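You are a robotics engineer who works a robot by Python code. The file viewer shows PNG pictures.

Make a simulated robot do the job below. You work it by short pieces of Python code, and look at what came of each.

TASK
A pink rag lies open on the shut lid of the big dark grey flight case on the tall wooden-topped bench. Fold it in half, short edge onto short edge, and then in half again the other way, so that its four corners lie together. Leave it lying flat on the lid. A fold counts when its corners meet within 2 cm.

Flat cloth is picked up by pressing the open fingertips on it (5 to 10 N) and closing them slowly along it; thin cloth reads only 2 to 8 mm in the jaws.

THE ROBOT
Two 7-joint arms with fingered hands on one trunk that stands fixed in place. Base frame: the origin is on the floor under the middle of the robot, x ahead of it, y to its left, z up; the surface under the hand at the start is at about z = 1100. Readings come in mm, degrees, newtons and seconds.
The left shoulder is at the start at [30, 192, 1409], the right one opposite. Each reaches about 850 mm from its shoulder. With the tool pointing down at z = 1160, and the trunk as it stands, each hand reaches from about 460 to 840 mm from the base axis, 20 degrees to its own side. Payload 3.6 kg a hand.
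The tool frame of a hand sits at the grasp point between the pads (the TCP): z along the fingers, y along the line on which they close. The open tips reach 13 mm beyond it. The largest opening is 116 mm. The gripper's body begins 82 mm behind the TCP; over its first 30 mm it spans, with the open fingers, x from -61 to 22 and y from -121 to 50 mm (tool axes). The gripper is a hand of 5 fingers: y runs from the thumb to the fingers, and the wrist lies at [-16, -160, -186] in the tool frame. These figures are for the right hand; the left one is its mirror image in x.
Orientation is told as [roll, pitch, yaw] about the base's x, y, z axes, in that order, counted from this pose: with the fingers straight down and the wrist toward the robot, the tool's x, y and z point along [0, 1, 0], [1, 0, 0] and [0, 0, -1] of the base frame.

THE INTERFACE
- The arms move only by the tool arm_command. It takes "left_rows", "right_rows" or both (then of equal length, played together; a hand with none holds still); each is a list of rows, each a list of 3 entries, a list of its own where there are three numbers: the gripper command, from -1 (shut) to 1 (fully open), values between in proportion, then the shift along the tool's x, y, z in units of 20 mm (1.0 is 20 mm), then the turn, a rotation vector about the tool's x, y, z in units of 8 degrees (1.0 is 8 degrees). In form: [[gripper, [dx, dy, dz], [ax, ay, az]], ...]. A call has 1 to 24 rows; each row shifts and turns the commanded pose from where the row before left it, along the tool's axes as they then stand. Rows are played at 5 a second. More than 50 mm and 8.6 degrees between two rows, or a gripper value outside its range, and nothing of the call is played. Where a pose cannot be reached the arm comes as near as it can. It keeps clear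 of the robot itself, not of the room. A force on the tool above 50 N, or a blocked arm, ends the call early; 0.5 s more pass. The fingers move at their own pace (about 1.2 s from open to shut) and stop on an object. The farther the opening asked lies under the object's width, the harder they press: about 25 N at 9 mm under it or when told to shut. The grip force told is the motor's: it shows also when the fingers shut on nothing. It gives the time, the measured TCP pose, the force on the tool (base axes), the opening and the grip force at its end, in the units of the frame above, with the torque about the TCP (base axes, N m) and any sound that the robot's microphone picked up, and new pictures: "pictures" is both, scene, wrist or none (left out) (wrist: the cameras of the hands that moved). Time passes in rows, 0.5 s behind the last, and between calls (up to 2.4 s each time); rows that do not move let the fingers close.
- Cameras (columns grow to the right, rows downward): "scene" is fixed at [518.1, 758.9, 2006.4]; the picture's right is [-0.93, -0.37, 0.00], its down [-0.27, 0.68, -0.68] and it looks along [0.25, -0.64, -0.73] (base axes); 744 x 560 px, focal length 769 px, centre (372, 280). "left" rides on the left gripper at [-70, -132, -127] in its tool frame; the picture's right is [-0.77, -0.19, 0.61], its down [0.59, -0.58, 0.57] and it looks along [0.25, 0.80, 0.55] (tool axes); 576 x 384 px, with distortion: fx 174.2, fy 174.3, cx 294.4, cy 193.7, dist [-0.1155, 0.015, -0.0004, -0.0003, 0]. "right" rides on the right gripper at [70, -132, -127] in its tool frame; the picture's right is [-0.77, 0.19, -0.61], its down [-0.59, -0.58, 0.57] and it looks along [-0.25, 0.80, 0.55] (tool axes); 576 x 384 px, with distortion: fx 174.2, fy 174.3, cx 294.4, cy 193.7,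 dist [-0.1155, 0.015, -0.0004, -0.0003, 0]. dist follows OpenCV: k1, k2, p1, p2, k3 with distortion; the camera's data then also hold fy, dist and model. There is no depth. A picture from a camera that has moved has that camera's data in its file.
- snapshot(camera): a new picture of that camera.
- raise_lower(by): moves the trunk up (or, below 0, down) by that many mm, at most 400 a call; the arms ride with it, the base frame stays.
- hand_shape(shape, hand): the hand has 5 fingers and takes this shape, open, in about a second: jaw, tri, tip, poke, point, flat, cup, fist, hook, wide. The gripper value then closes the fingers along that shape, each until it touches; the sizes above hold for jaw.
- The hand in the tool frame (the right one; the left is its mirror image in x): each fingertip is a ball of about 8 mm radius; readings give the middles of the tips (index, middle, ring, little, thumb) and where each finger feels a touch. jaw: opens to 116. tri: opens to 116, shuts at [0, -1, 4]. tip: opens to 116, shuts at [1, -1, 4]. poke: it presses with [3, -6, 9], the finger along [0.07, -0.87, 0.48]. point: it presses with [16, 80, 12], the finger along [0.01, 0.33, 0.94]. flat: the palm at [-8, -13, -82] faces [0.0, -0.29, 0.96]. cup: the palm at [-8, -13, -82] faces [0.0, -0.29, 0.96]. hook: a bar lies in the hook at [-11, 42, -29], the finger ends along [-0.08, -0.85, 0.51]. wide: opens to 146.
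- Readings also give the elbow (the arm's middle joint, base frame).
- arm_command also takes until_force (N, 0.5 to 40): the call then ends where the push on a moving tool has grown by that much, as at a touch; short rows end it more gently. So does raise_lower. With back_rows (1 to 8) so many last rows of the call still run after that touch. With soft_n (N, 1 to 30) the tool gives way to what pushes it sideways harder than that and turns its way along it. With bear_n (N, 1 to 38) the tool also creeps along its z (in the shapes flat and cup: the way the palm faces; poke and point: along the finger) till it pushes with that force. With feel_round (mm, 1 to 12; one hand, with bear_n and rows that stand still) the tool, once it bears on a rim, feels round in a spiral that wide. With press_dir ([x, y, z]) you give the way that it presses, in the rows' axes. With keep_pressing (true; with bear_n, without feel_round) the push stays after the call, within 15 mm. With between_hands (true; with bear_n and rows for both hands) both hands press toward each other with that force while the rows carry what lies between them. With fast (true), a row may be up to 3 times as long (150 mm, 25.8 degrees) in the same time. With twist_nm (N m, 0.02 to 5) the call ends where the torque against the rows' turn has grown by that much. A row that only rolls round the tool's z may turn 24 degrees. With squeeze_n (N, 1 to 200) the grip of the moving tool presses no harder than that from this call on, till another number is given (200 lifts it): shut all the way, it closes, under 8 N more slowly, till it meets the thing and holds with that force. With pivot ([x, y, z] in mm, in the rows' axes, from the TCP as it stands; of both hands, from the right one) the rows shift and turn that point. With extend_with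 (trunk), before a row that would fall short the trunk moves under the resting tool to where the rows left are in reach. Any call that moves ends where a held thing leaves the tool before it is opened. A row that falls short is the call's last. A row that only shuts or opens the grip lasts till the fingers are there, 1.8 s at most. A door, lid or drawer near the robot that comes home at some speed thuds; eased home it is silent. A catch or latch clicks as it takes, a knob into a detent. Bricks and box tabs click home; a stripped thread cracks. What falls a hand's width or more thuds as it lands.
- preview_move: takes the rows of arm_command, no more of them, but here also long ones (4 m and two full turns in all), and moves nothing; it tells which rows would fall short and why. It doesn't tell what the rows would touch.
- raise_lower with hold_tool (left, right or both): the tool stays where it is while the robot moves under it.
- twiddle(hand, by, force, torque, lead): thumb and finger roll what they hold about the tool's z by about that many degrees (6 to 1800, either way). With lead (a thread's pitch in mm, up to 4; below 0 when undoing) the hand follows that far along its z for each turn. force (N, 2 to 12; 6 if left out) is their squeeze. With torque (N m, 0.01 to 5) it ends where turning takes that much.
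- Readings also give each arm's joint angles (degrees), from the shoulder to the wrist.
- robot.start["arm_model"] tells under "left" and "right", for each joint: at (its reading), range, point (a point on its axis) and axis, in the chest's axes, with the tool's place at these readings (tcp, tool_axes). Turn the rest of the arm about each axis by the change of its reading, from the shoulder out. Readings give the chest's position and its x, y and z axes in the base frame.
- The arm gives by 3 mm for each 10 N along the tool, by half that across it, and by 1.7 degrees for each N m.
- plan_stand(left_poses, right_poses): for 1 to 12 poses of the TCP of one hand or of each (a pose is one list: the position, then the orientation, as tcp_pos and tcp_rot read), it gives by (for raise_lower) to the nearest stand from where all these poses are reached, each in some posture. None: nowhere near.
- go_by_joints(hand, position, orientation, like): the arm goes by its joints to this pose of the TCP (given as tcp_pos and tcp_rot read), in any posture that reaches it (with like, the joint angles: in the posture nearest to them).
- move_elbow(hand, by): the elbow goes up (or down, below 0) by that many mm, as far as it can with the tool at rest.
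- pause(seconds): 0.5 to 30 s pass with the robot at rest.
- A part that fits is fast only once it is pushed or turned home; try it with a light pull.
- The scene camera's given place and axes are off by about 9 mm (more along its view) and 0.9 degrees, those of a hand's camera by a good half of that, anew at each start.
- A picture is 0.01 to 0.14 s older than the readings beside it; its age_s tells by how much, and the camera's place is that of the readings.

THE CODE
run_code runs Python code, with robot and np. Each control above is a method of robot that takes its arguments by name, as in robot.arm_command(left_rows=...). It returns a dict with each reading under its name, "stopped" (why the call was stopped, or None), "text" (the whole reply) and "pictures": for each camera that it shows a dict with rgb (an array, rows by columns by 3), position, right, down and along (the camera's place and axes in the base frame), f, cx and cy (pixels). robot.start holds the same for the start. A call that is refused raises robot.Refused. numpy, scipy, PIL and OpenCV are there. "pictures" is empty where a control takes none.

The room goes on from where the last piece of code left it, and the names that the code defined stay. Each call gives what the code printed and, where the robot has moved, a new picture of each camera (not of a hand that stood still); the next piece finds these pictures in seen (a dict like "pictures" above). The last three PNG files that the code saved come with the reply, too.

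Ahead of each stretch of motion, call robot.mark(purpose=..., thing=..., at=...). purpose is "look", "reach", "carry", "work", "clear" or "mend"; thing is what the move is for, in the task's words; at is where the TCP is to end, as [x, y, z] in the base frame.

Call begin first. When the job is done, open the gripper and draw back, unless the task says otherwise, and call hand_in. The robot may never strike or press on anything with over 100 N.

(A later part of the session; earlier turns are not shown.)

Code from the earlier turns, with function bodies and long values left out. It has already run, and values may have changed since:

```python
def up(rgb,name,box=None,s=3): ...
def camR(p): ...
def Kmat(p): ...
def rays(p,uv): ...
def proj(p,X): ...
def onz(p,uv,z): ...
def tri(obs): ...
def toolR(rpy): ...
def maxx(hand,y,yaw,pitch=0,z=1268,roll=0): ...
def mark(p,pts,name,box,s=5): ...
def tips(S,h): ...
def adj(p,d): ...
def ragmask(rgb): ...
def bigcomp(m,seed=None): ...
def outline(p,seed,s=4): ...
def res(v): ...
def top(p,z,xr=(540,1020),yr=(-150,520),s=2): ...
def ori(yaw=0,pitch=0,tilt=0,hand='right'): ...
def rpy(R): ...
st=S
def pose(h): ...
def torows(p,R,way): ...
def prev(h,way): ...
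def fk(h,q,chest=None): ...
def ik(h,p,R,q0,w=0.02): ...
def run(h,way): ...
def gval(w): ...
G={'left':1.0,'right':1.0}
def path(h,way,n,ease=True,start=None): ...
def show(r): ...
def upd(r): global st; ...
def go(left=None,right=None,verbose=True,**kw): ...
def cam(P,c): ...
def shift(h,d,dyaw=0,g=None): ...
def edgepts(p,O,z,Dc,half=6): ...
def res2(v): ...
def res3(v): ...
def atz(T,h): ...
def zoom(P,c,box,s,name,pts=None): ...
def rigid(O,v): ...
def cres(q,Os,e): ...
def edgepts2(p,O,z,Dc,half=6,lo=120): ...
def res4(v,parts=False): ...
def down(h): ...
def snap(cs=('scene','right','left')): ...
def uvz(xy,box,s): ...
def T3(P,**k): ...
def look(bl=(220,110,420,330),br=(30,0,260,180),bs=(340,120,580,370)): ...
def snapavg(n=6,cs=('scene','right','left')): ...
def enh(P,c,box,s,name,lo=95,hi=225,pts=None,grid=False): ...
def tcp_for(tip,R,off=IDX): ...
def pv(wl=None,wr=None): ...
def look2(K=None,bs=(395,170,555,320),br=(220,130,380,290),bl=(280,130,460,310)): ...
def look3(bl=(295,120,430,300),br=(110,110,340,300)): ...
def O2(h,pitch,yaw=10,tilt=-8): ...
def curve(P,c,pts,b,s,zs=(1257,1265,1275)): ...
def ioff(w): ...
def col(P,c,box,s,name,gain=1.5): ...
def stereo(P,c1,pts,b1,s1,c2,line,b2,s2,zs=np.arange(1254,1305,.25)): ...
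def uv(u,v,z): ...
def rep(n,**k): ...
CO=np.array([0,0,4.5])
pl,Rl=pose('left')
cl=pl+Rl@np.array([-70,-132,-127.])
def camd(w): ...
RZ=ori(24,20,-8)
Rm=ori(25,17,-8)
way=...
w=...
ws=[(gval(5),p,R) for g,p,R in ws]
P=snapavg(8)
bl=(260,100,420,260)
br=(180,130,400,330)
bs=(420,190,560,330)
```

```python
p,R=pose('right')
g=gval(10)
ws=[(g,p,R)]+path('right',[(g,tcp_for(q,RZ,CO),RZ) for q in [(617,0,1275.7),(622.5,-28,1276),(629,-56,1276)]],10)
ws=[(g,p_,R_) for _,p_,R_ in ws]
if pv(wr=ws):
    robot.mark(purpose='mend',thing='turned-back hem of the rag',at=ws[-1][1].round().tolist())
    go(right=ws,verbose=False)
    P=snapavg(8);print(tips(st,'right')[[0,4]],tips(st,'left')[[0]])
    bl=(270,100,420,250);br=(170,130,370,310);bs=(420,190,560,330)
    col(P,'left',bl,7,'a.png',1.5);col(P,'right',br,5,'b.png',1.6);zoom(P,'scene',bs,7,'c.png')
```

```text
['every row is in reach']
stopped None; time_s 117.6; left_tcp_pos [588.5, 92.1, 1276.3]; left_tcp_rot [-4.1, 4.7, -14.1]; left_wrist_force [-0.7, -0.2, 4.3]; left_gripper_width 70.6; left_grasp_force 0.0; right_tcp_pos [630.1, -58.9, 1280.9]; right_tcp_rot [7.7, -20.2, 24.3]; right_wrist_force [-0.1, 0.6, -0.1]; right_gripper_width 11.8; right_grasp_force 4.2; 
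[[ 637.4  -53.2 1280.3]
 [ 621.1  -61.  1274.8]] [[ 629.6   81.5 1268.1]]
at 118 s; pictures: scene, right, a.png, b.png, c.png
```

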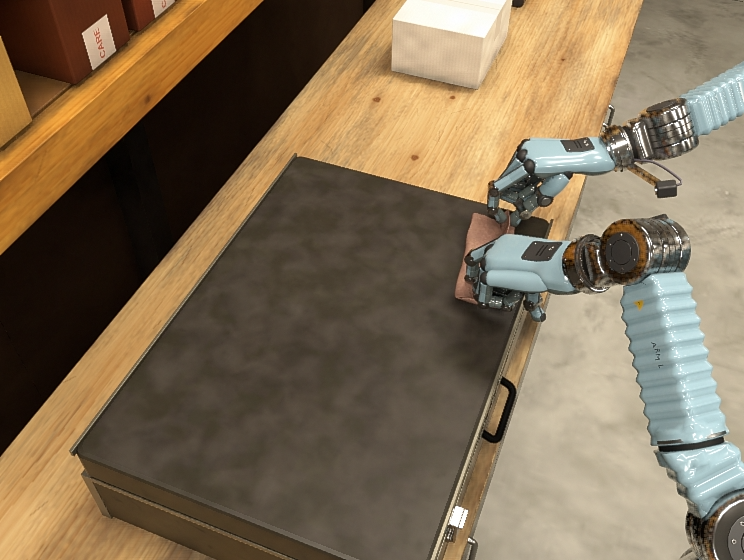

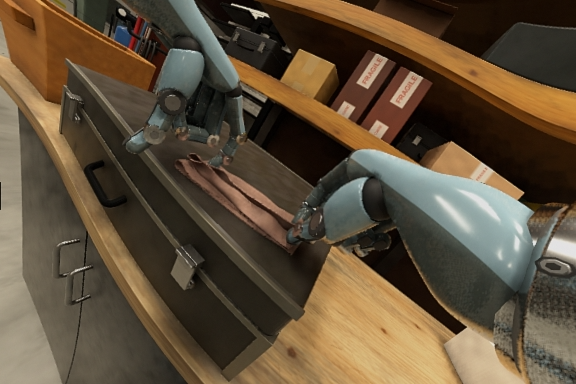

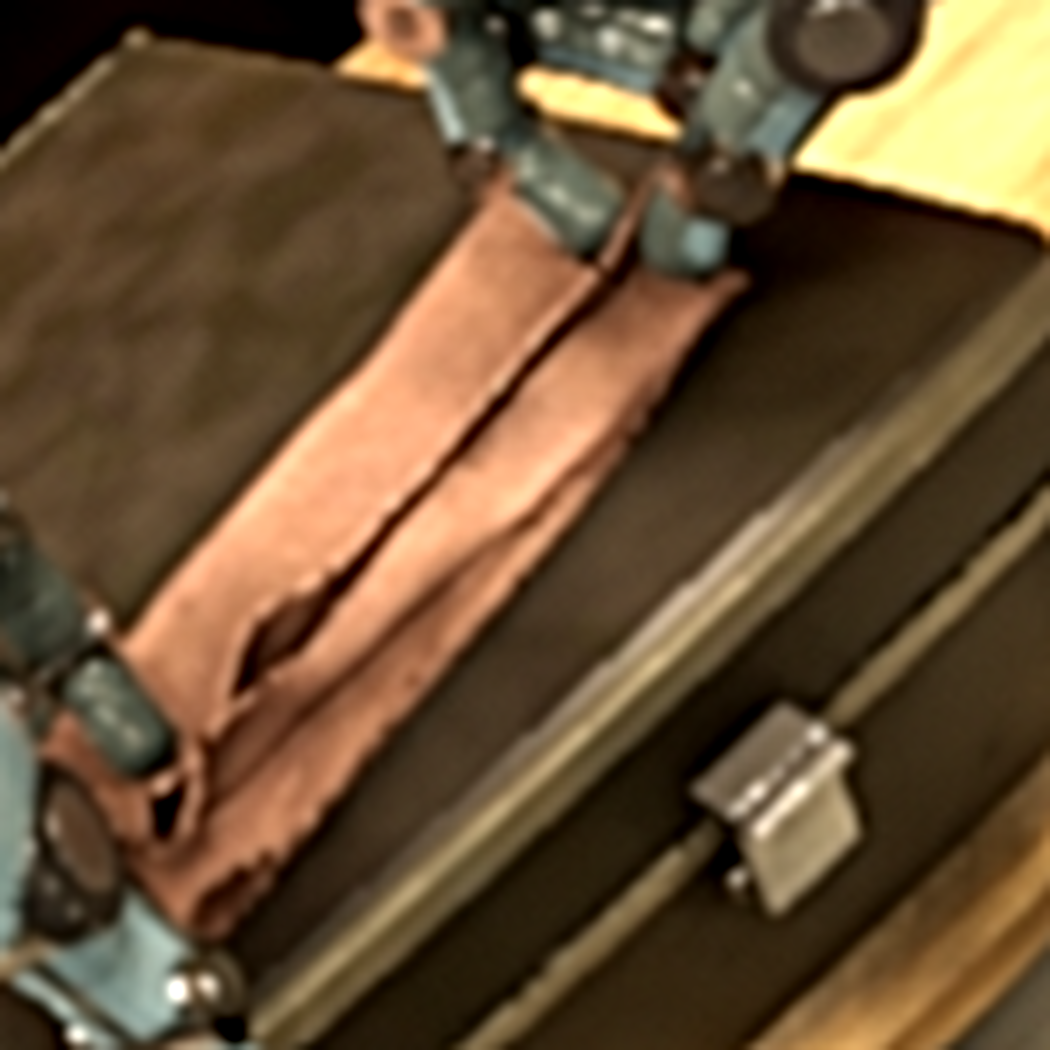

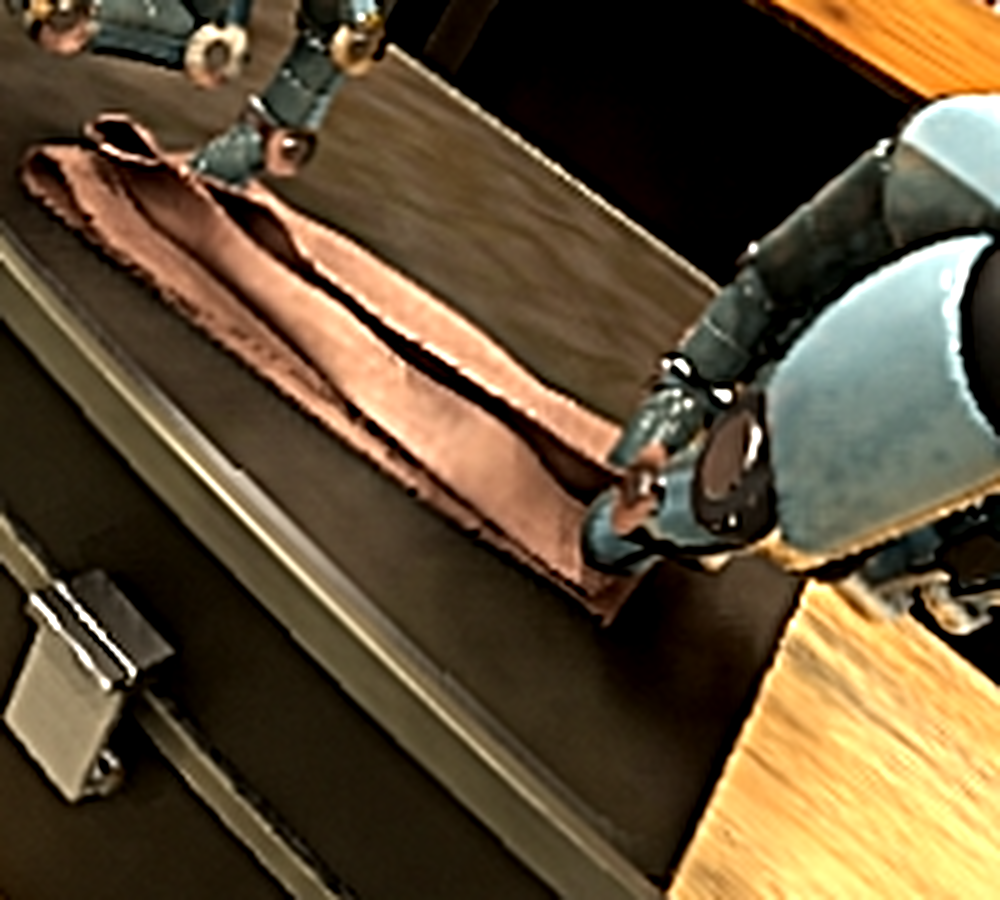

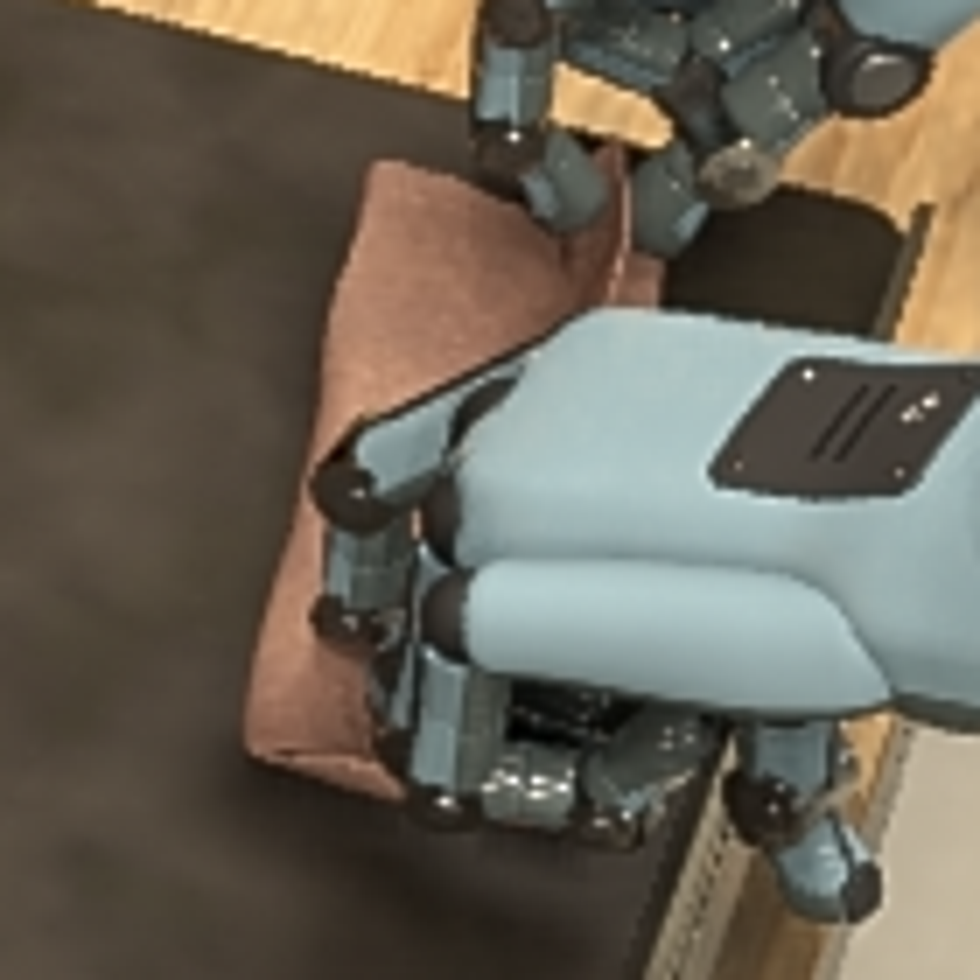

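```python
p,R=pose('right')
wr=[(gval(2),p,R),(-1,p,R)]
wr+=[(-1,p_,R_) for _,p_,R_ in path('right',[(-1,tcp_for((636,-56,1294),RZ,CO),RZ),(-1,tcp_for((655,-52,1311),RZ,CO),RZ)],6)]
if pv(wr=wr):
    robot.mark(purpose='mend',thing='turned-back hem of the rag',at=wr[-1][1].round().tolist())
    go(right=wr,verbose=False)
    P=snapavg(8);print(tips(st,'right')[[0,4]],tips(st,'left')[[0]])
    bl=(270,90,420,240);br=(170,140,370,320);bs=(420,180,560,320)
    col(P,'left',bl,7,'a.png',1.5);col(P,'right',br,5,'b.png',1.6);zoom(P,'scene',bs,7,'c.png')
```

```text
['every row is in reach']
stopped None; time_s 119.7; left_tcp_pos [588.6, 91.7, 1276.2]; left_tcp_rot [-4.2, 4.9, -14.1]; left_wrist_force [0.5, -1.1, 2.4]; left_gripper_width 70.0; left_grasp_force 0.1; right_tcp_pos [652.3, -53.7, 1317.6]; right_tcp_rot [8.1, -20.2, 23.8]; right_wrist_force [0.4, 0.3, -0.2]; right_gripper_width 10.3; right_grasp_force 9.9; 
[[ 658.4  -48.6 1316.5]
 [ 644.5  -53.8 1312.5]] [[ 628.4   81.7 1267.4]]
at 120 s; pictures: scene, right, a.png, b.png, c.png
```

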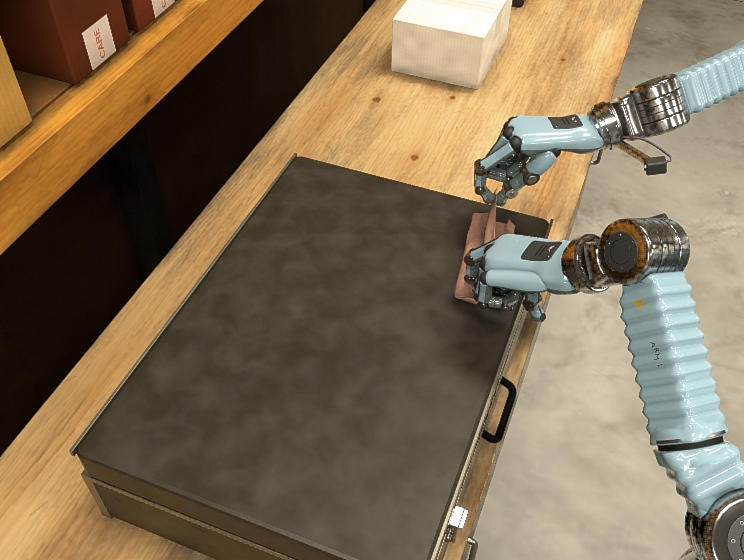

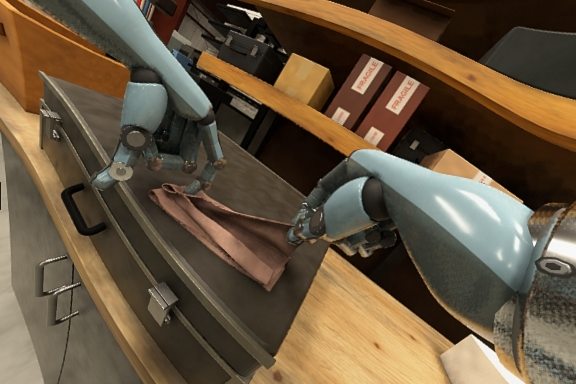

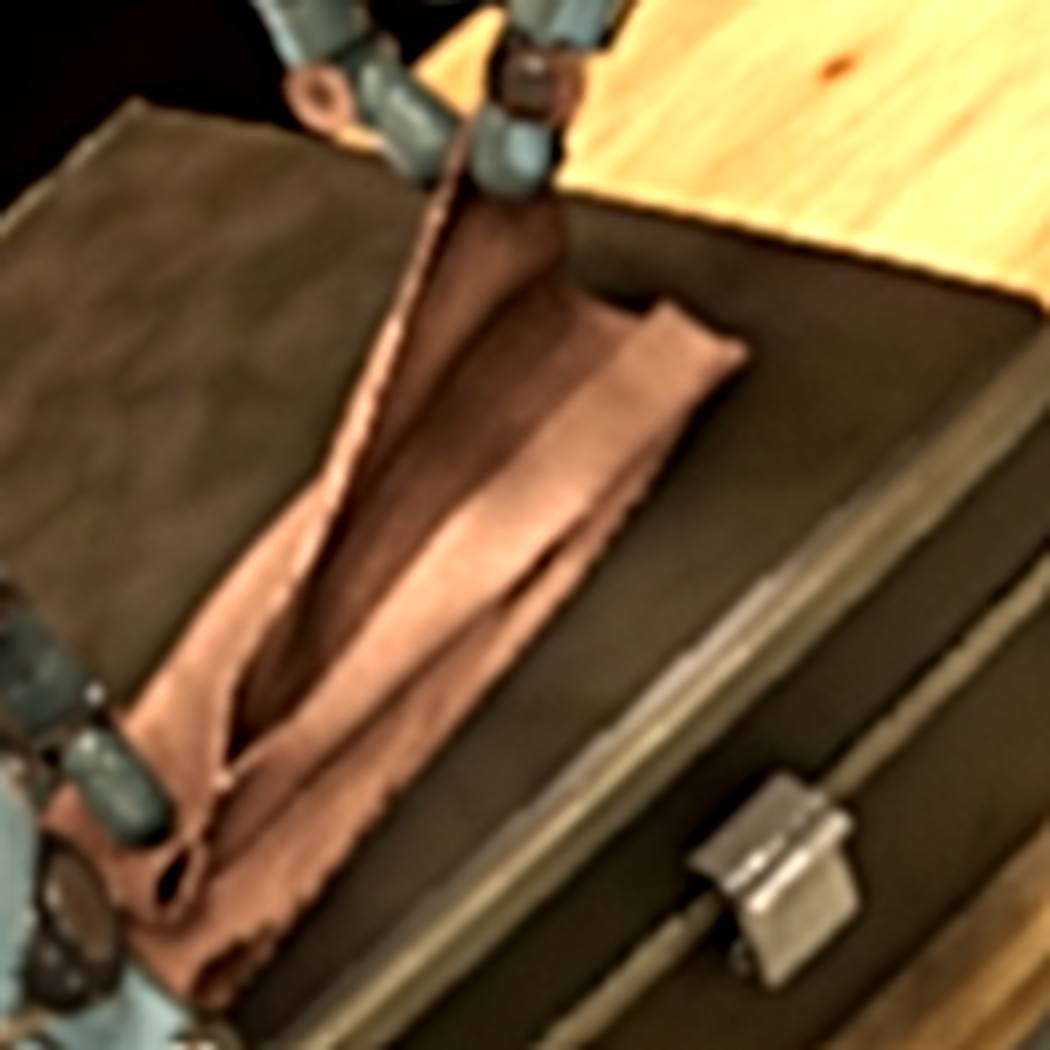

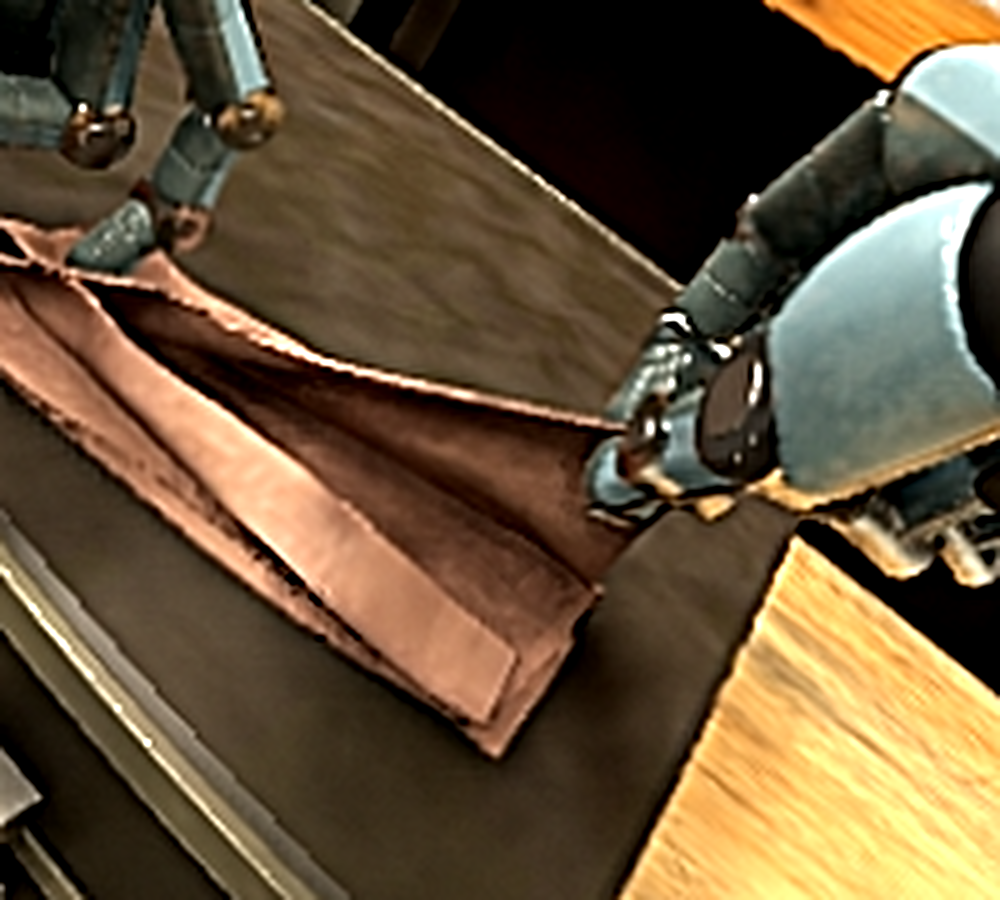

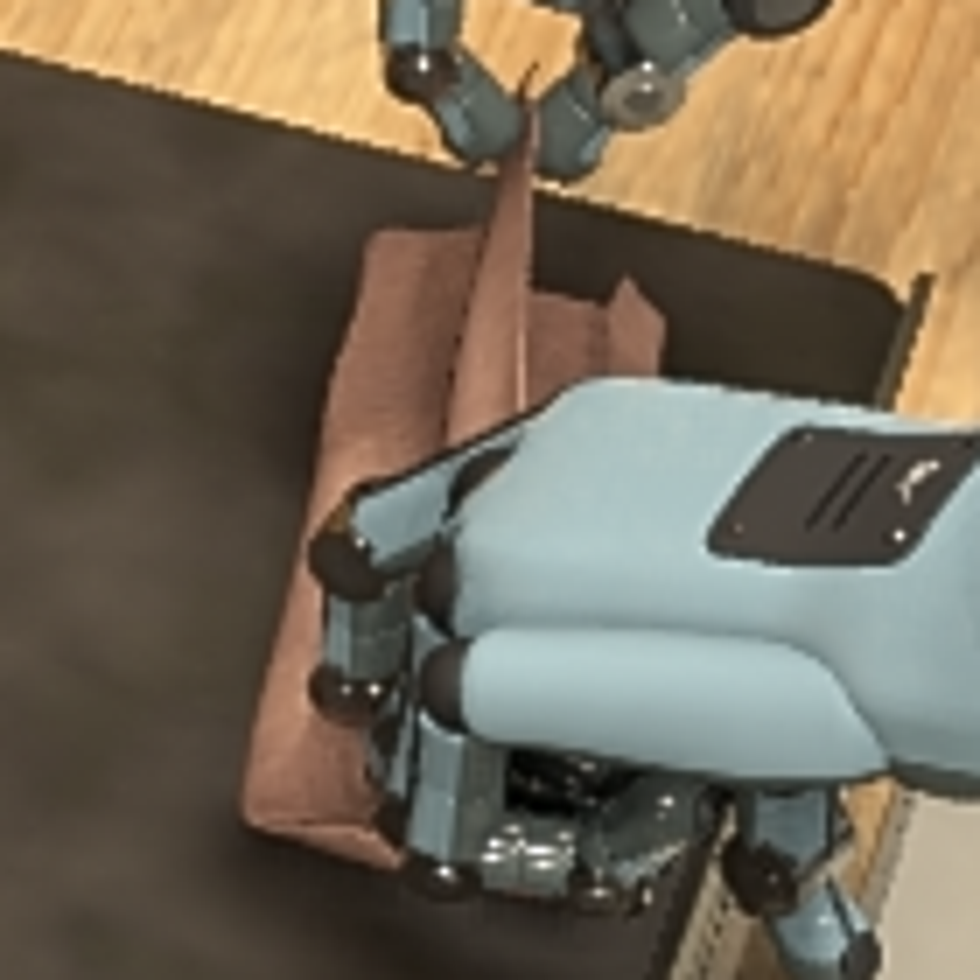

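```python
P=snapavg(12)
rep('hem corner',left=((668,298),bl,7),right=((517,653),br,5),scene=((627,276),bs,7))
rep('crease end',left=((715,335),bl,7),right=((487,725),br,5))
rep('near corner',left=((750,350),bl,7),right=((497,758),br,5))
rep('wall base',left=((565,275),bl,7),right=((600,592),br,5))
rep('left index',left=((135,808),bl,7),right=((92,252),br,5))
print('inner edge');IE=stereo(P,'right',[(110,320),(160,370),(220,410),(290,460),(350,505),(410,575),(470,620)],br,5,'left',[(230,775),(290,720),(350,640),(420,550),(480,490),(550,420),(620,350),(668,298)],bl,7)
print('crease');CR=stereo(P,'right',[(70,350),(130,415),(190,475),(250,535),(310,595),(370,650),(430,695)],br,5,'left',[(220,870),(300,790),(380,700),(460,620),(540,545),(600,480),(660,410),(720,345)],bl,7)
print('outer edge');OE=stereo(P,'right',[(150,287),(230,325),(320,362),(420,385),(520,410)],br,5,'left',[(225,770),(235,690),(290,600),(335,510),(370,420),(410,300),(445,200),(470,125)],bl,7)
print('near edge');N=stereo(P,'right',[(40,430),(120,495),(200,550),(300,625),(400,690)],br,5,'left',[(220,1005),(320,890),(420,770),(500,680),(580,580),(650,480),(700,400),(750,350)],bl,7)
```

```text
hem corner [ 625.4  -61.4 1274.1] 1.1 u,v 580.0 -241.3
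crease end [ 617.3  -65.  1264.3] 1.4 u,v 571.1 -242.4
near corner [ 617.1  -70.5 1257.4] 0.1 u,v 569.4 -247.6
wall base [ 659.8  -64.4 1272. ] 1.1 u,v 612.0 -254.2
left index [ 624.9   78.9 1271.6] 0.2 u,v 620.4 -107.1
inner edge
(110, 320) [ 620.8   61.5 1264.5] 0.51
(160, 370) [ 632.7   51.8 1254. ] 0.13
(220, 410) [ 628.8   28.2 1262.2] 0.03
(290, 460) [ 633.2    8.3 1262.5] 0.02
(350, 505) [ 618.7  -16.1 1277.5] 0.01
(410, 575) [ 643.2  -28.2 1254. ] 1.14
(470, 620) [ 645.7  -45.6 1254.2] 0.3
crease
(70, 350) [ 615.3   64.1 1254.2] 0.19
(130, 415) [ 615.7   40.5 1254. ] 1.35
(190, 475) [ 616.6   19.6 1254. ] 1.93
(250, 535) [ 603.7   -7.4 1267.8] 1.92
(310, 595) [ 617.2  -19.3 1254. ] 2.19
(370, 650) [ 618.1  -36.6 1254. ] 2.73
(430, 695) [ 620.7  -51.9 1254. ] 2.46
outer edge
(150, 287) [ 616.8   50.8 1283. ] 0.02
(230, 325) [ 621.1   30.4 1287.5] 0.06
(320, 362) [ 628.5   10.9 1291.2] 0.09
(420, 385) [ 634.4   -9.4 1300. ] 0.1
(520, 410) [ 646.   -27.7 1304.8] 1.19
near edge
(40, 430) [ 594.7   43.  1254. ] 2.12
(120, 495) [ 599.1   20.9 1254. ] 1.32
(200, 550) [ 603.     0.6 1255.8] 0.02
(300, 625) [ 609.7  -23.7 1254. ] 0.08
(400, 690) [ 616.1  -47.  1254. ] 0.2
at 120 s; pictures: none, as the robot has not moved
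```

```python
RZ2=ori(33,17,-8)
RP=O2('left',2,16,-4)
off=np.array(st['left_fingertips'][0]);g=G['left'];p,R=pose('left');t0=p+R@off
n=8
wr=path('right',[(-1,tcp_for((672,-44,1314),RZ,CO),ori(28,19,-8)),(-1,tcp_for((688,-37,1311),RZ2,CO),RZ2)],5);wr=wr+[wr[-1]]*(n-5)
wl=[(g,p,R)]*1+path('left',[(g,tcp_for(t0+[3,0,20],R,off),R),(g,tcp_for((632,62,1306),RP,off),RP),(g,tcp_for((626,33,1303),RP,off),RP)],n-1)
for (g_,p_,R_) in wl: print(p_+R_@off)
if pv(wl,wr):
    robot.mark(purpose='mend',thing='turned-back hem of the rag',at=wl[-1][1].round().tolist())
    go(left=wl,right=wr,verbose=False)
    P=snapavg(8);print(tips(st,'right')[[0,4]],tips(st,'left')[[0,4]])
    bl=(240,120,420,280);br=(130,140,350,330);bs=(420,180,560,320)
    col(P,'left',bl,6,'a.png',1.5);col(P,'right',br,5,'b.png',1.6);zoom(P,'scene',bs,7,'c.png')
```

```text
[ 628.4   81.7 1267.4]
[ 630.1   81.7 1277.8]
[ 631.4   81.6 1288.4]
[ 631.8   76.7 1297.7]
[ 632.    66.9 1304.5]
[ 631.4   56.1 1305.9]
[ 628.6   43.3 1304.9]
[ 626.   33. 1303.]
['every row is in reach']
stopped None; time_s 121.9; left_tcp_pos [584.4, 42.4, 1302.8]; left_tcp_rot [-4.0, -1.6, -16.3]; left_wrist_force [0.2, -0.2, 0.4]; left_gripper_width 70.6; left_grasp_force 0.1; right_tcp_pos [688.0, -37.7, 1313.7]; right_tcp_rot [8.2, -16.9, 32.9]; right_wrist_force [0.0, -0.2, 0.1]; right_gripper_width 10.3; right_grasp_force 10.1; 
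[[ 693.1  -31.7 1312.2]
 [ 680.1  -39.2 1309. ]] [[ 624.5   30.7 1298.6]
 [ 542.1   54.4 1296.1]]
at 122 s; pictures: scene, right, left, a.png, b.png, c.png
```

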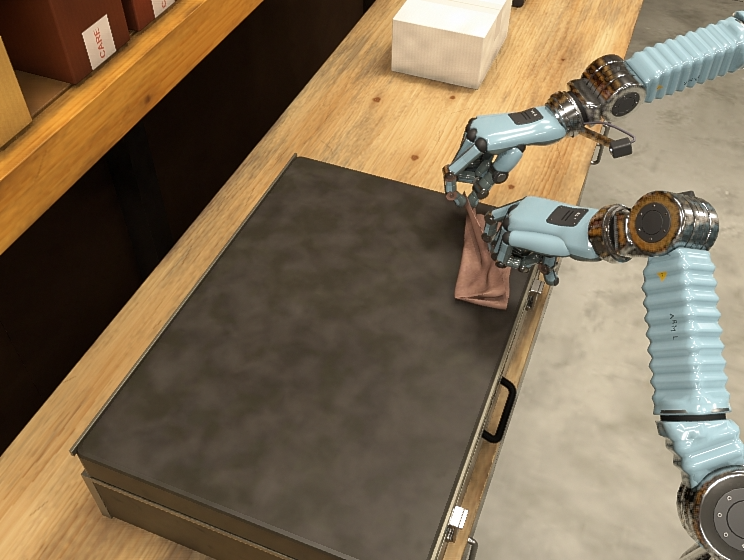

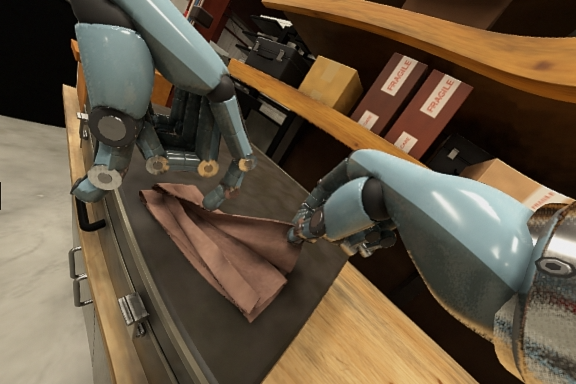

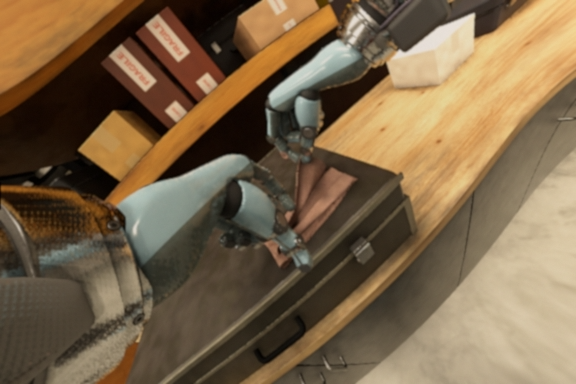

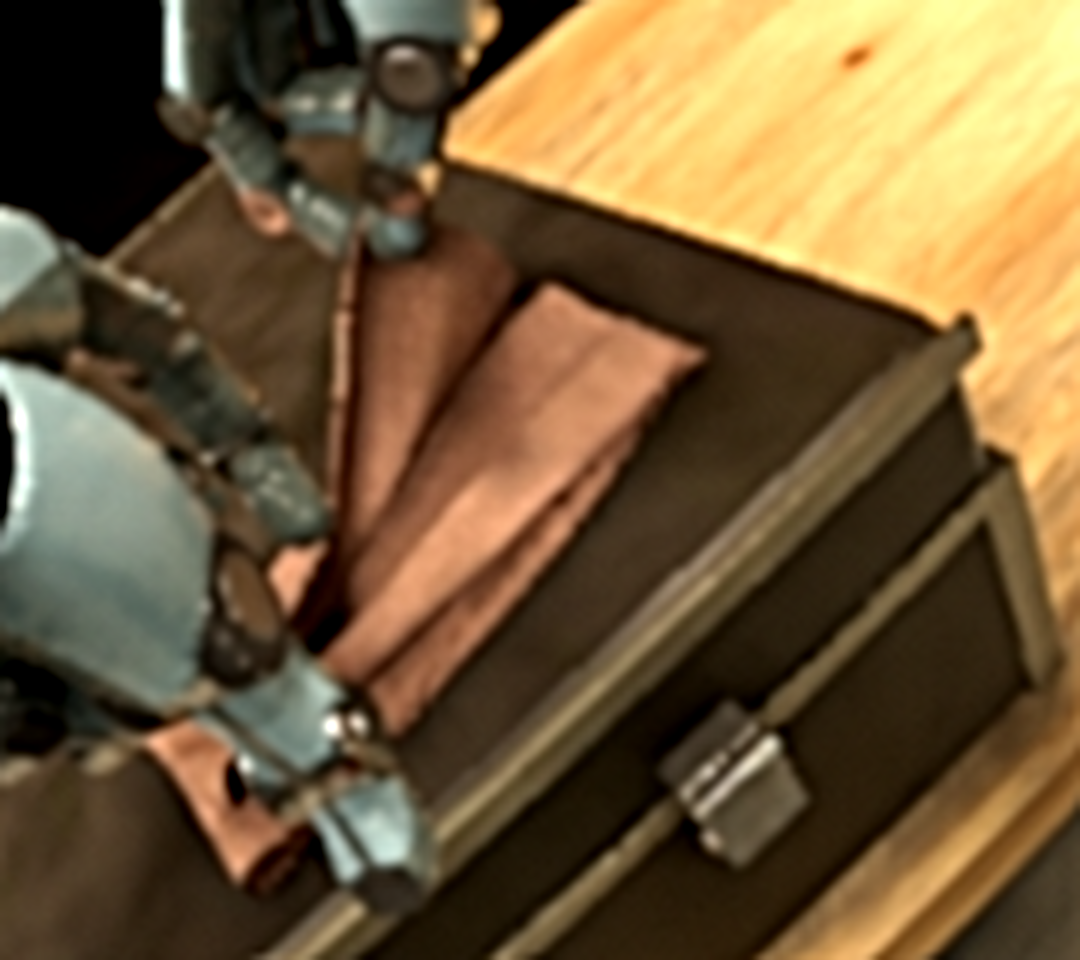

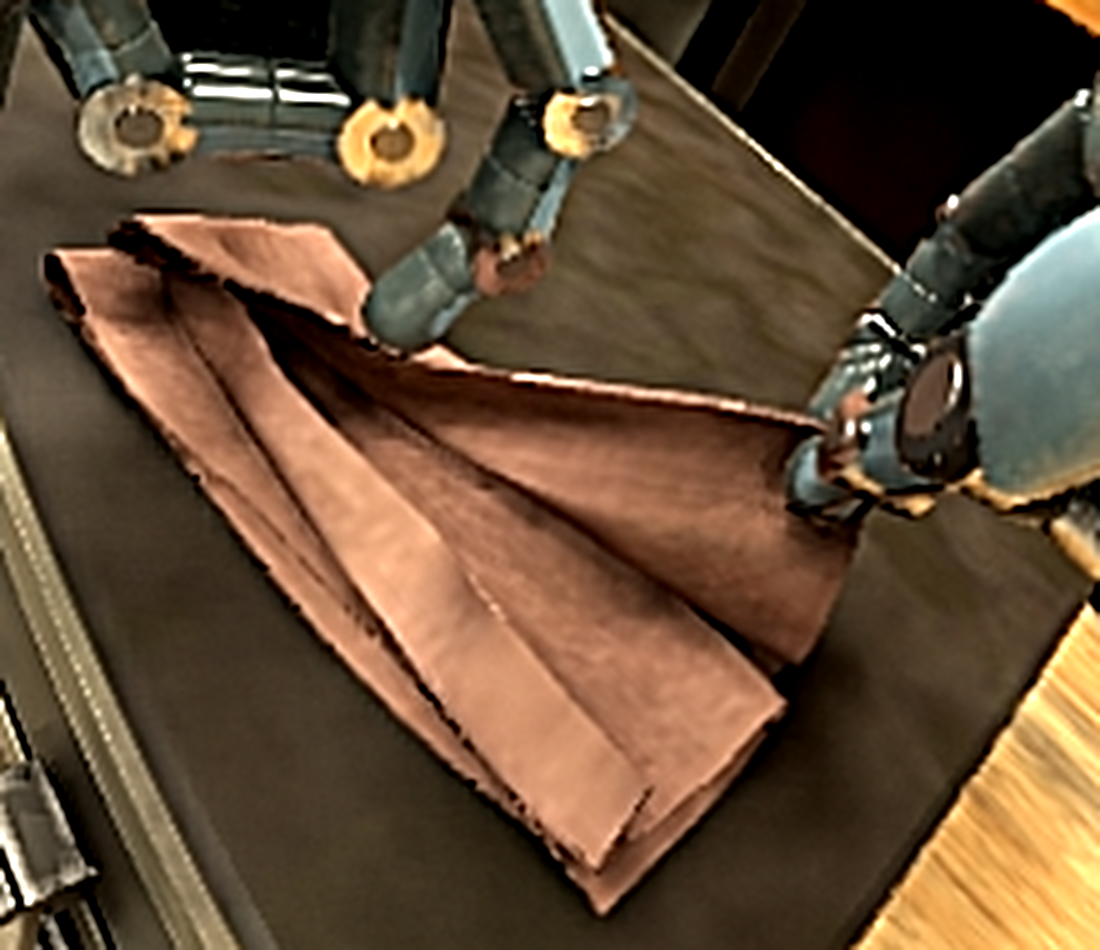

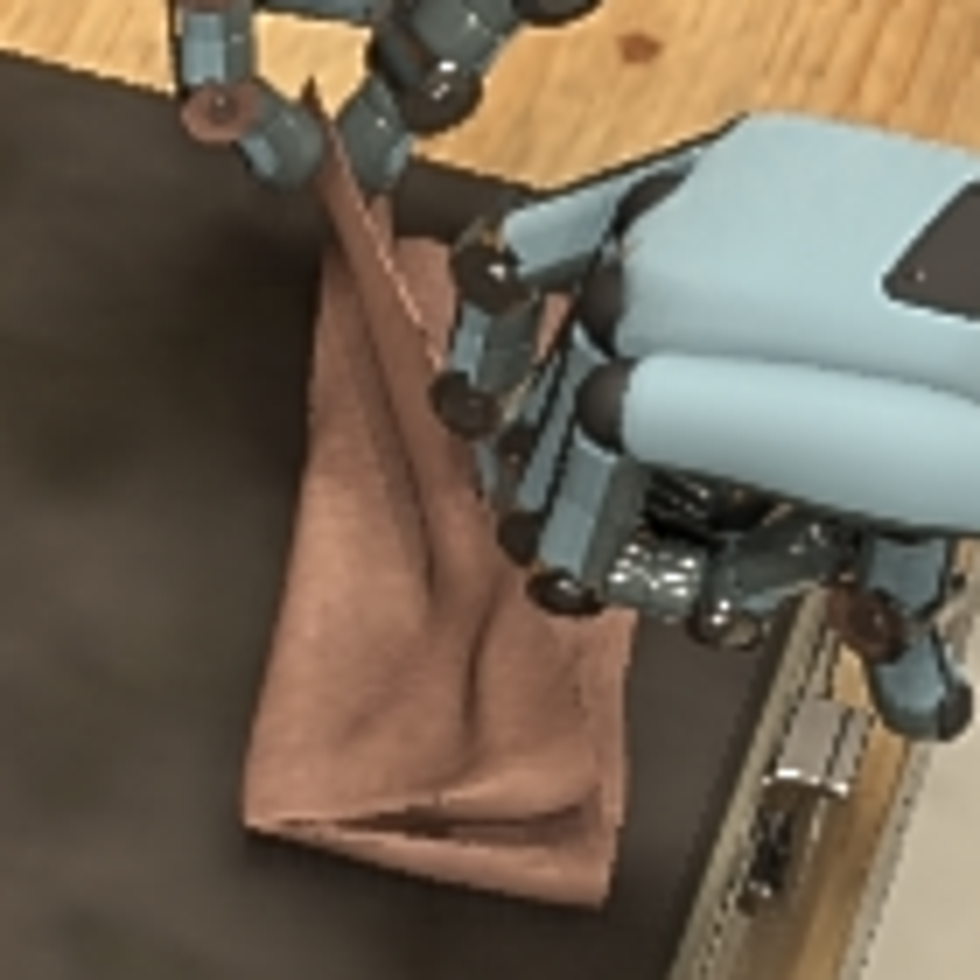

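```python
P=snapavg(12)
print(cam(P,'right')['position'],cam(P,'left')['position'])
rep('hem corner',left=((630,322),bl,6),right=((650,788),br,5))
rep('near corner',left=((707,352),bl,6),right=((602,912),br,5))
rep('inner hump',left=((550,283),bl,6),right=((785,708),br,5))
rep('left index',left=((297,512),bl,6),right=((402,315),br,5))
rep('near L',right=((47,262),br,5),scene=((605,905),bs,7))
rep('top L',right=((112,238),br,5),scene=((593,795),bs,7))
print('outer edge');OE=stereo(P,'right',[(430,365),(500,378),(580,385),(660,397),(740,410)],br,5,'left',[(300,620),(330,560),(335,480),(340,400),(347,320),(357,240)],bl,6)
print('outer edge sc');OE=stereo(P,'right',[(580,385),(660,397),(740,410)],br,5,'scene',[(440,370),(415,320),(375,240),(340,165),(330,130)],bs,7)
curve(P,'right',[(245,310),(275,362),(340,430),(400,490),(440,535),(490,605),(560,685)],br,5,zs=(1270,1274,1278))
curve(P,'right',[(180,325),(230,400),(290,500),(360,595),(420,680),(490,775),(595,868)],br,5,zs=(1262,1266,1270))
curve(P,'left',[(330,650),(390,570),(440,510),(490,460),(560,385)],bl,6,zs=(1270,1274,1278))
```

```text
[ 527.5  -77.7 1400.8] [ 431.    20.8 1434.7]
hem corner [ 628.2  -61.2 1272.8] 1.9 u,v 582.7 -241.9
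near corner [ 618.   -70.4 1257.2] 2.3 u,v 570.3 -247.7
inner hump [ 670.4  -64.3 1268. ] 1.2 u,v 622.1 -257.2
left index [ 624.8   29.6 1300.1] 0.2 u,v 606.0 -154.1
near L [ 588.2   96.3 1261. ] 1.3 u,v 590.4 -79.7
top L [ 595.3   84.4 1276.4] 0.8 u,v 593.8 -93.1
outer edge
(430, 365) [ 626.6   19.4 1296.8] 0.05
(500, 378) [ 636.2   11.4 1299.2] 0.05
(580, 385) [ 645.9    1.5 1304.8] 0.46
(660, 397) [ 662.6   -5.5 1304.8] 2.03
(740, 410) [ 681.3  -13.9 1304.8] 3.5
outer edge sc
(580, 385) [ 651.8    5.4 1300. ] 0.16
(660, 397) [ 662.6   -5.5 1304.8] 0.31
(740, 410) [ 681.3  -13.9 1304.8] 7.16
right (245, 310) [array([ 618.6,   67.5, 1270. ]), array([ 615.9,   63.1, 1274. ]), array([ 613.1,   58.6, 1278. ])]
right (275, 362) [array([ 618.4,   51. , 1270. ]), array([ 615.6,   47.1, 1274. ]), array([ 612.8,   43.1, 1278. ])]
right (340, 430) [array([ 622.7,   30.2, 1270. ]), array([ 619.8,   26.9, 1274. ]), array([ 616.9,   23.6, 1278. ])]
right (400, 490) [array([ 626.5,   12.6, 1270. ]), array([ 623.5,    9.9, 1274. ]), array([ 620.5,    7.1, 1278. ])]
right (440, 535) [array([ 628.2,    0.3, 1270. ]), array([ 625.2,   -2.1, 1274. ]), array([ 622.1,   -4.5, 1278. ])]
right (490, 605) [array([ 628.3,  -17. , 1270. ]), array([ 625.3,  -18.9, 1274. ]), array([ 622.2,  -20.7, 1278. ])]
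right (560, 685) [array([ 630.3,  -36.5, 1270. ]), array([ 627.2,  -37.7, 1274. ]), array([ 624.,  -39., 1278.])]
right (180, 325) [array([ 608.9,   72.9, 1262. ]), array([ 606.5,   68.6, 1266. ]), array([ 604.2,   64.3, 1270. ])]
right (230, 400) [array([ 610.6,   49.6, 1262. ]), array([ 608.2,   46. , 1266. ]), array([ 605.8,   42.3, 1270. ])]
right (290, 500) [array([ 611. ,   22.2, 1262. ]), array([ 608.6,   19.3, 1266. ]), array([ 606.2,   16.4, 1270. ])]
right (360, 595) [array([ 613. ,   -1.8, 1262. ]), array([ 610.5,   -4. , 1266. ]), array([ 608.1,   -6.2, 1270. ])]
right (420, 680) [array([ 613.9,  -21.3, 1262. ]), array([ 611.4,  -22.9, 1266. ]), array([ 608.9,  -24.6, 1270. ])]
right (490, 775) [array([ 614.8,  -41.7, 1262. ]), array([ 612.2,  -42.7, 1266. ]), array([ 609.7,  -43.7, 1270. ])]
right (595, 868) [array([ 620.4,  -63.8, 1262. ]), array([ 617.7,  -64.2, 1266. ]), array([ 615. ,  -64.6, 1270. ])]
left (330, 650) [array([ 616.8,   46.3, 1270. ]), array([ 612.3,   45.7, 1274. ]), array([ 607.8,   45.1, 1278. ])]
left (390, 570) [array([ 623.2,   23.2, 1270. ]), array([ 618.5,   23.2, 1274. ]), array([ 613.8,   23.1, 1278. ])]
left (440, 510) [array([ 626.8,    4.4, 1270. ]), array([ 622.1,    4.8, 1274. ]), array([ 617.3,    5.2, 1278. ])]
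left (490, 460) [array([ 627.7,  -13. , 1270. ]), array([ 622.9,  -12.2, 1274. ]), array([ 618.1,  -11.4, 1278. ])]
left (560, 385) [array([ 630.2,  -39. , 1270. ]), array([ 625.4,  -37.5, 1274. ]), array([ 620.6,  -36.1, 1278. ])]
at 122 s; pictures: none, as the robot has not moved
```

```python
off=np.array(st['left_fingertips'][0]);g=G['left']
w1=path('left',[(g,tcp_for(q,RP,off),RP) for q in [(624,24,1311),(630,5,1311),(637,-7,1294),(637,-8,1271)]],7)
w2=[(g,tcp_for(q,RP,off),RP) for q in [(633.5,-8,1271),(630,-8.5,1273),(626,-9,1276),(621.5,-11,1278.5),(617,-15,1280),(612,-21,1280),(608,-28,1279.5),(605,-34,1279.5)]]
pr,Rr=pose('right');cr=pr+Rr@np.array([70,-132,-127.])
for g_,p_,R_ in [w1[-1],w2[-1]]:
    print([round(float(np.linalg.norm(p_+R_@np.array(q)-cr))) for q in [(-24,-50,-110.),(-24,-80,-120.),(-24,-20,-100),(-70,-132,-127)]])
if pv(wl=w1+w2):
    robot.mark(purpose='mend',thing='turned-back hem of the rag',at=w2[-1][1].round().tolist())
    go(left=w1+w2,verbose=False)
    P=snapavg(8);print(tips(st,'right')[[0,4]],tips(st,'left')[[0,4]])
    bl=(210,140,390,300);br=(130,160,350,350);bs=(420,180,560,320)
    col(P,'left',bl,6,'a.png',1.5);col(P,'right',br,5,'b.png',1.6);zoom(P,'scene',bs,7,'c.png')
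```

```text
[92, 98, 97, 99]
[64, 82, 59, 112]
['every row is in reach']
stopped None; time_s 125.4; left_tcp_pos [565.2, -19.4, 1284.1]; left_tcp_rot [-4.2, -2.2, -15.7]; left_wrist_force [0.3, 1.0, 0.3]; left_gripper_width 70.6; left_grasp_force 0.0; right_tcp_pos [687.9, -38.0, 1313.7]; right_tcp_rot [8.2, -16.9, 32.9]; right_wrist_force [0.2, 0.4, -0.2]; right_gripper_width 10.3; right_grasp_force 9.9; 
[[ 693.   -32.  1312.2]
 [ 680.   -39.5 1309. ]] [[ 605.4  -30.7 1280.4]
 [ 522.9   -7.9 1276.9]]
at 125 s; pictures: scene, left, a.png, b.png, c.png
```

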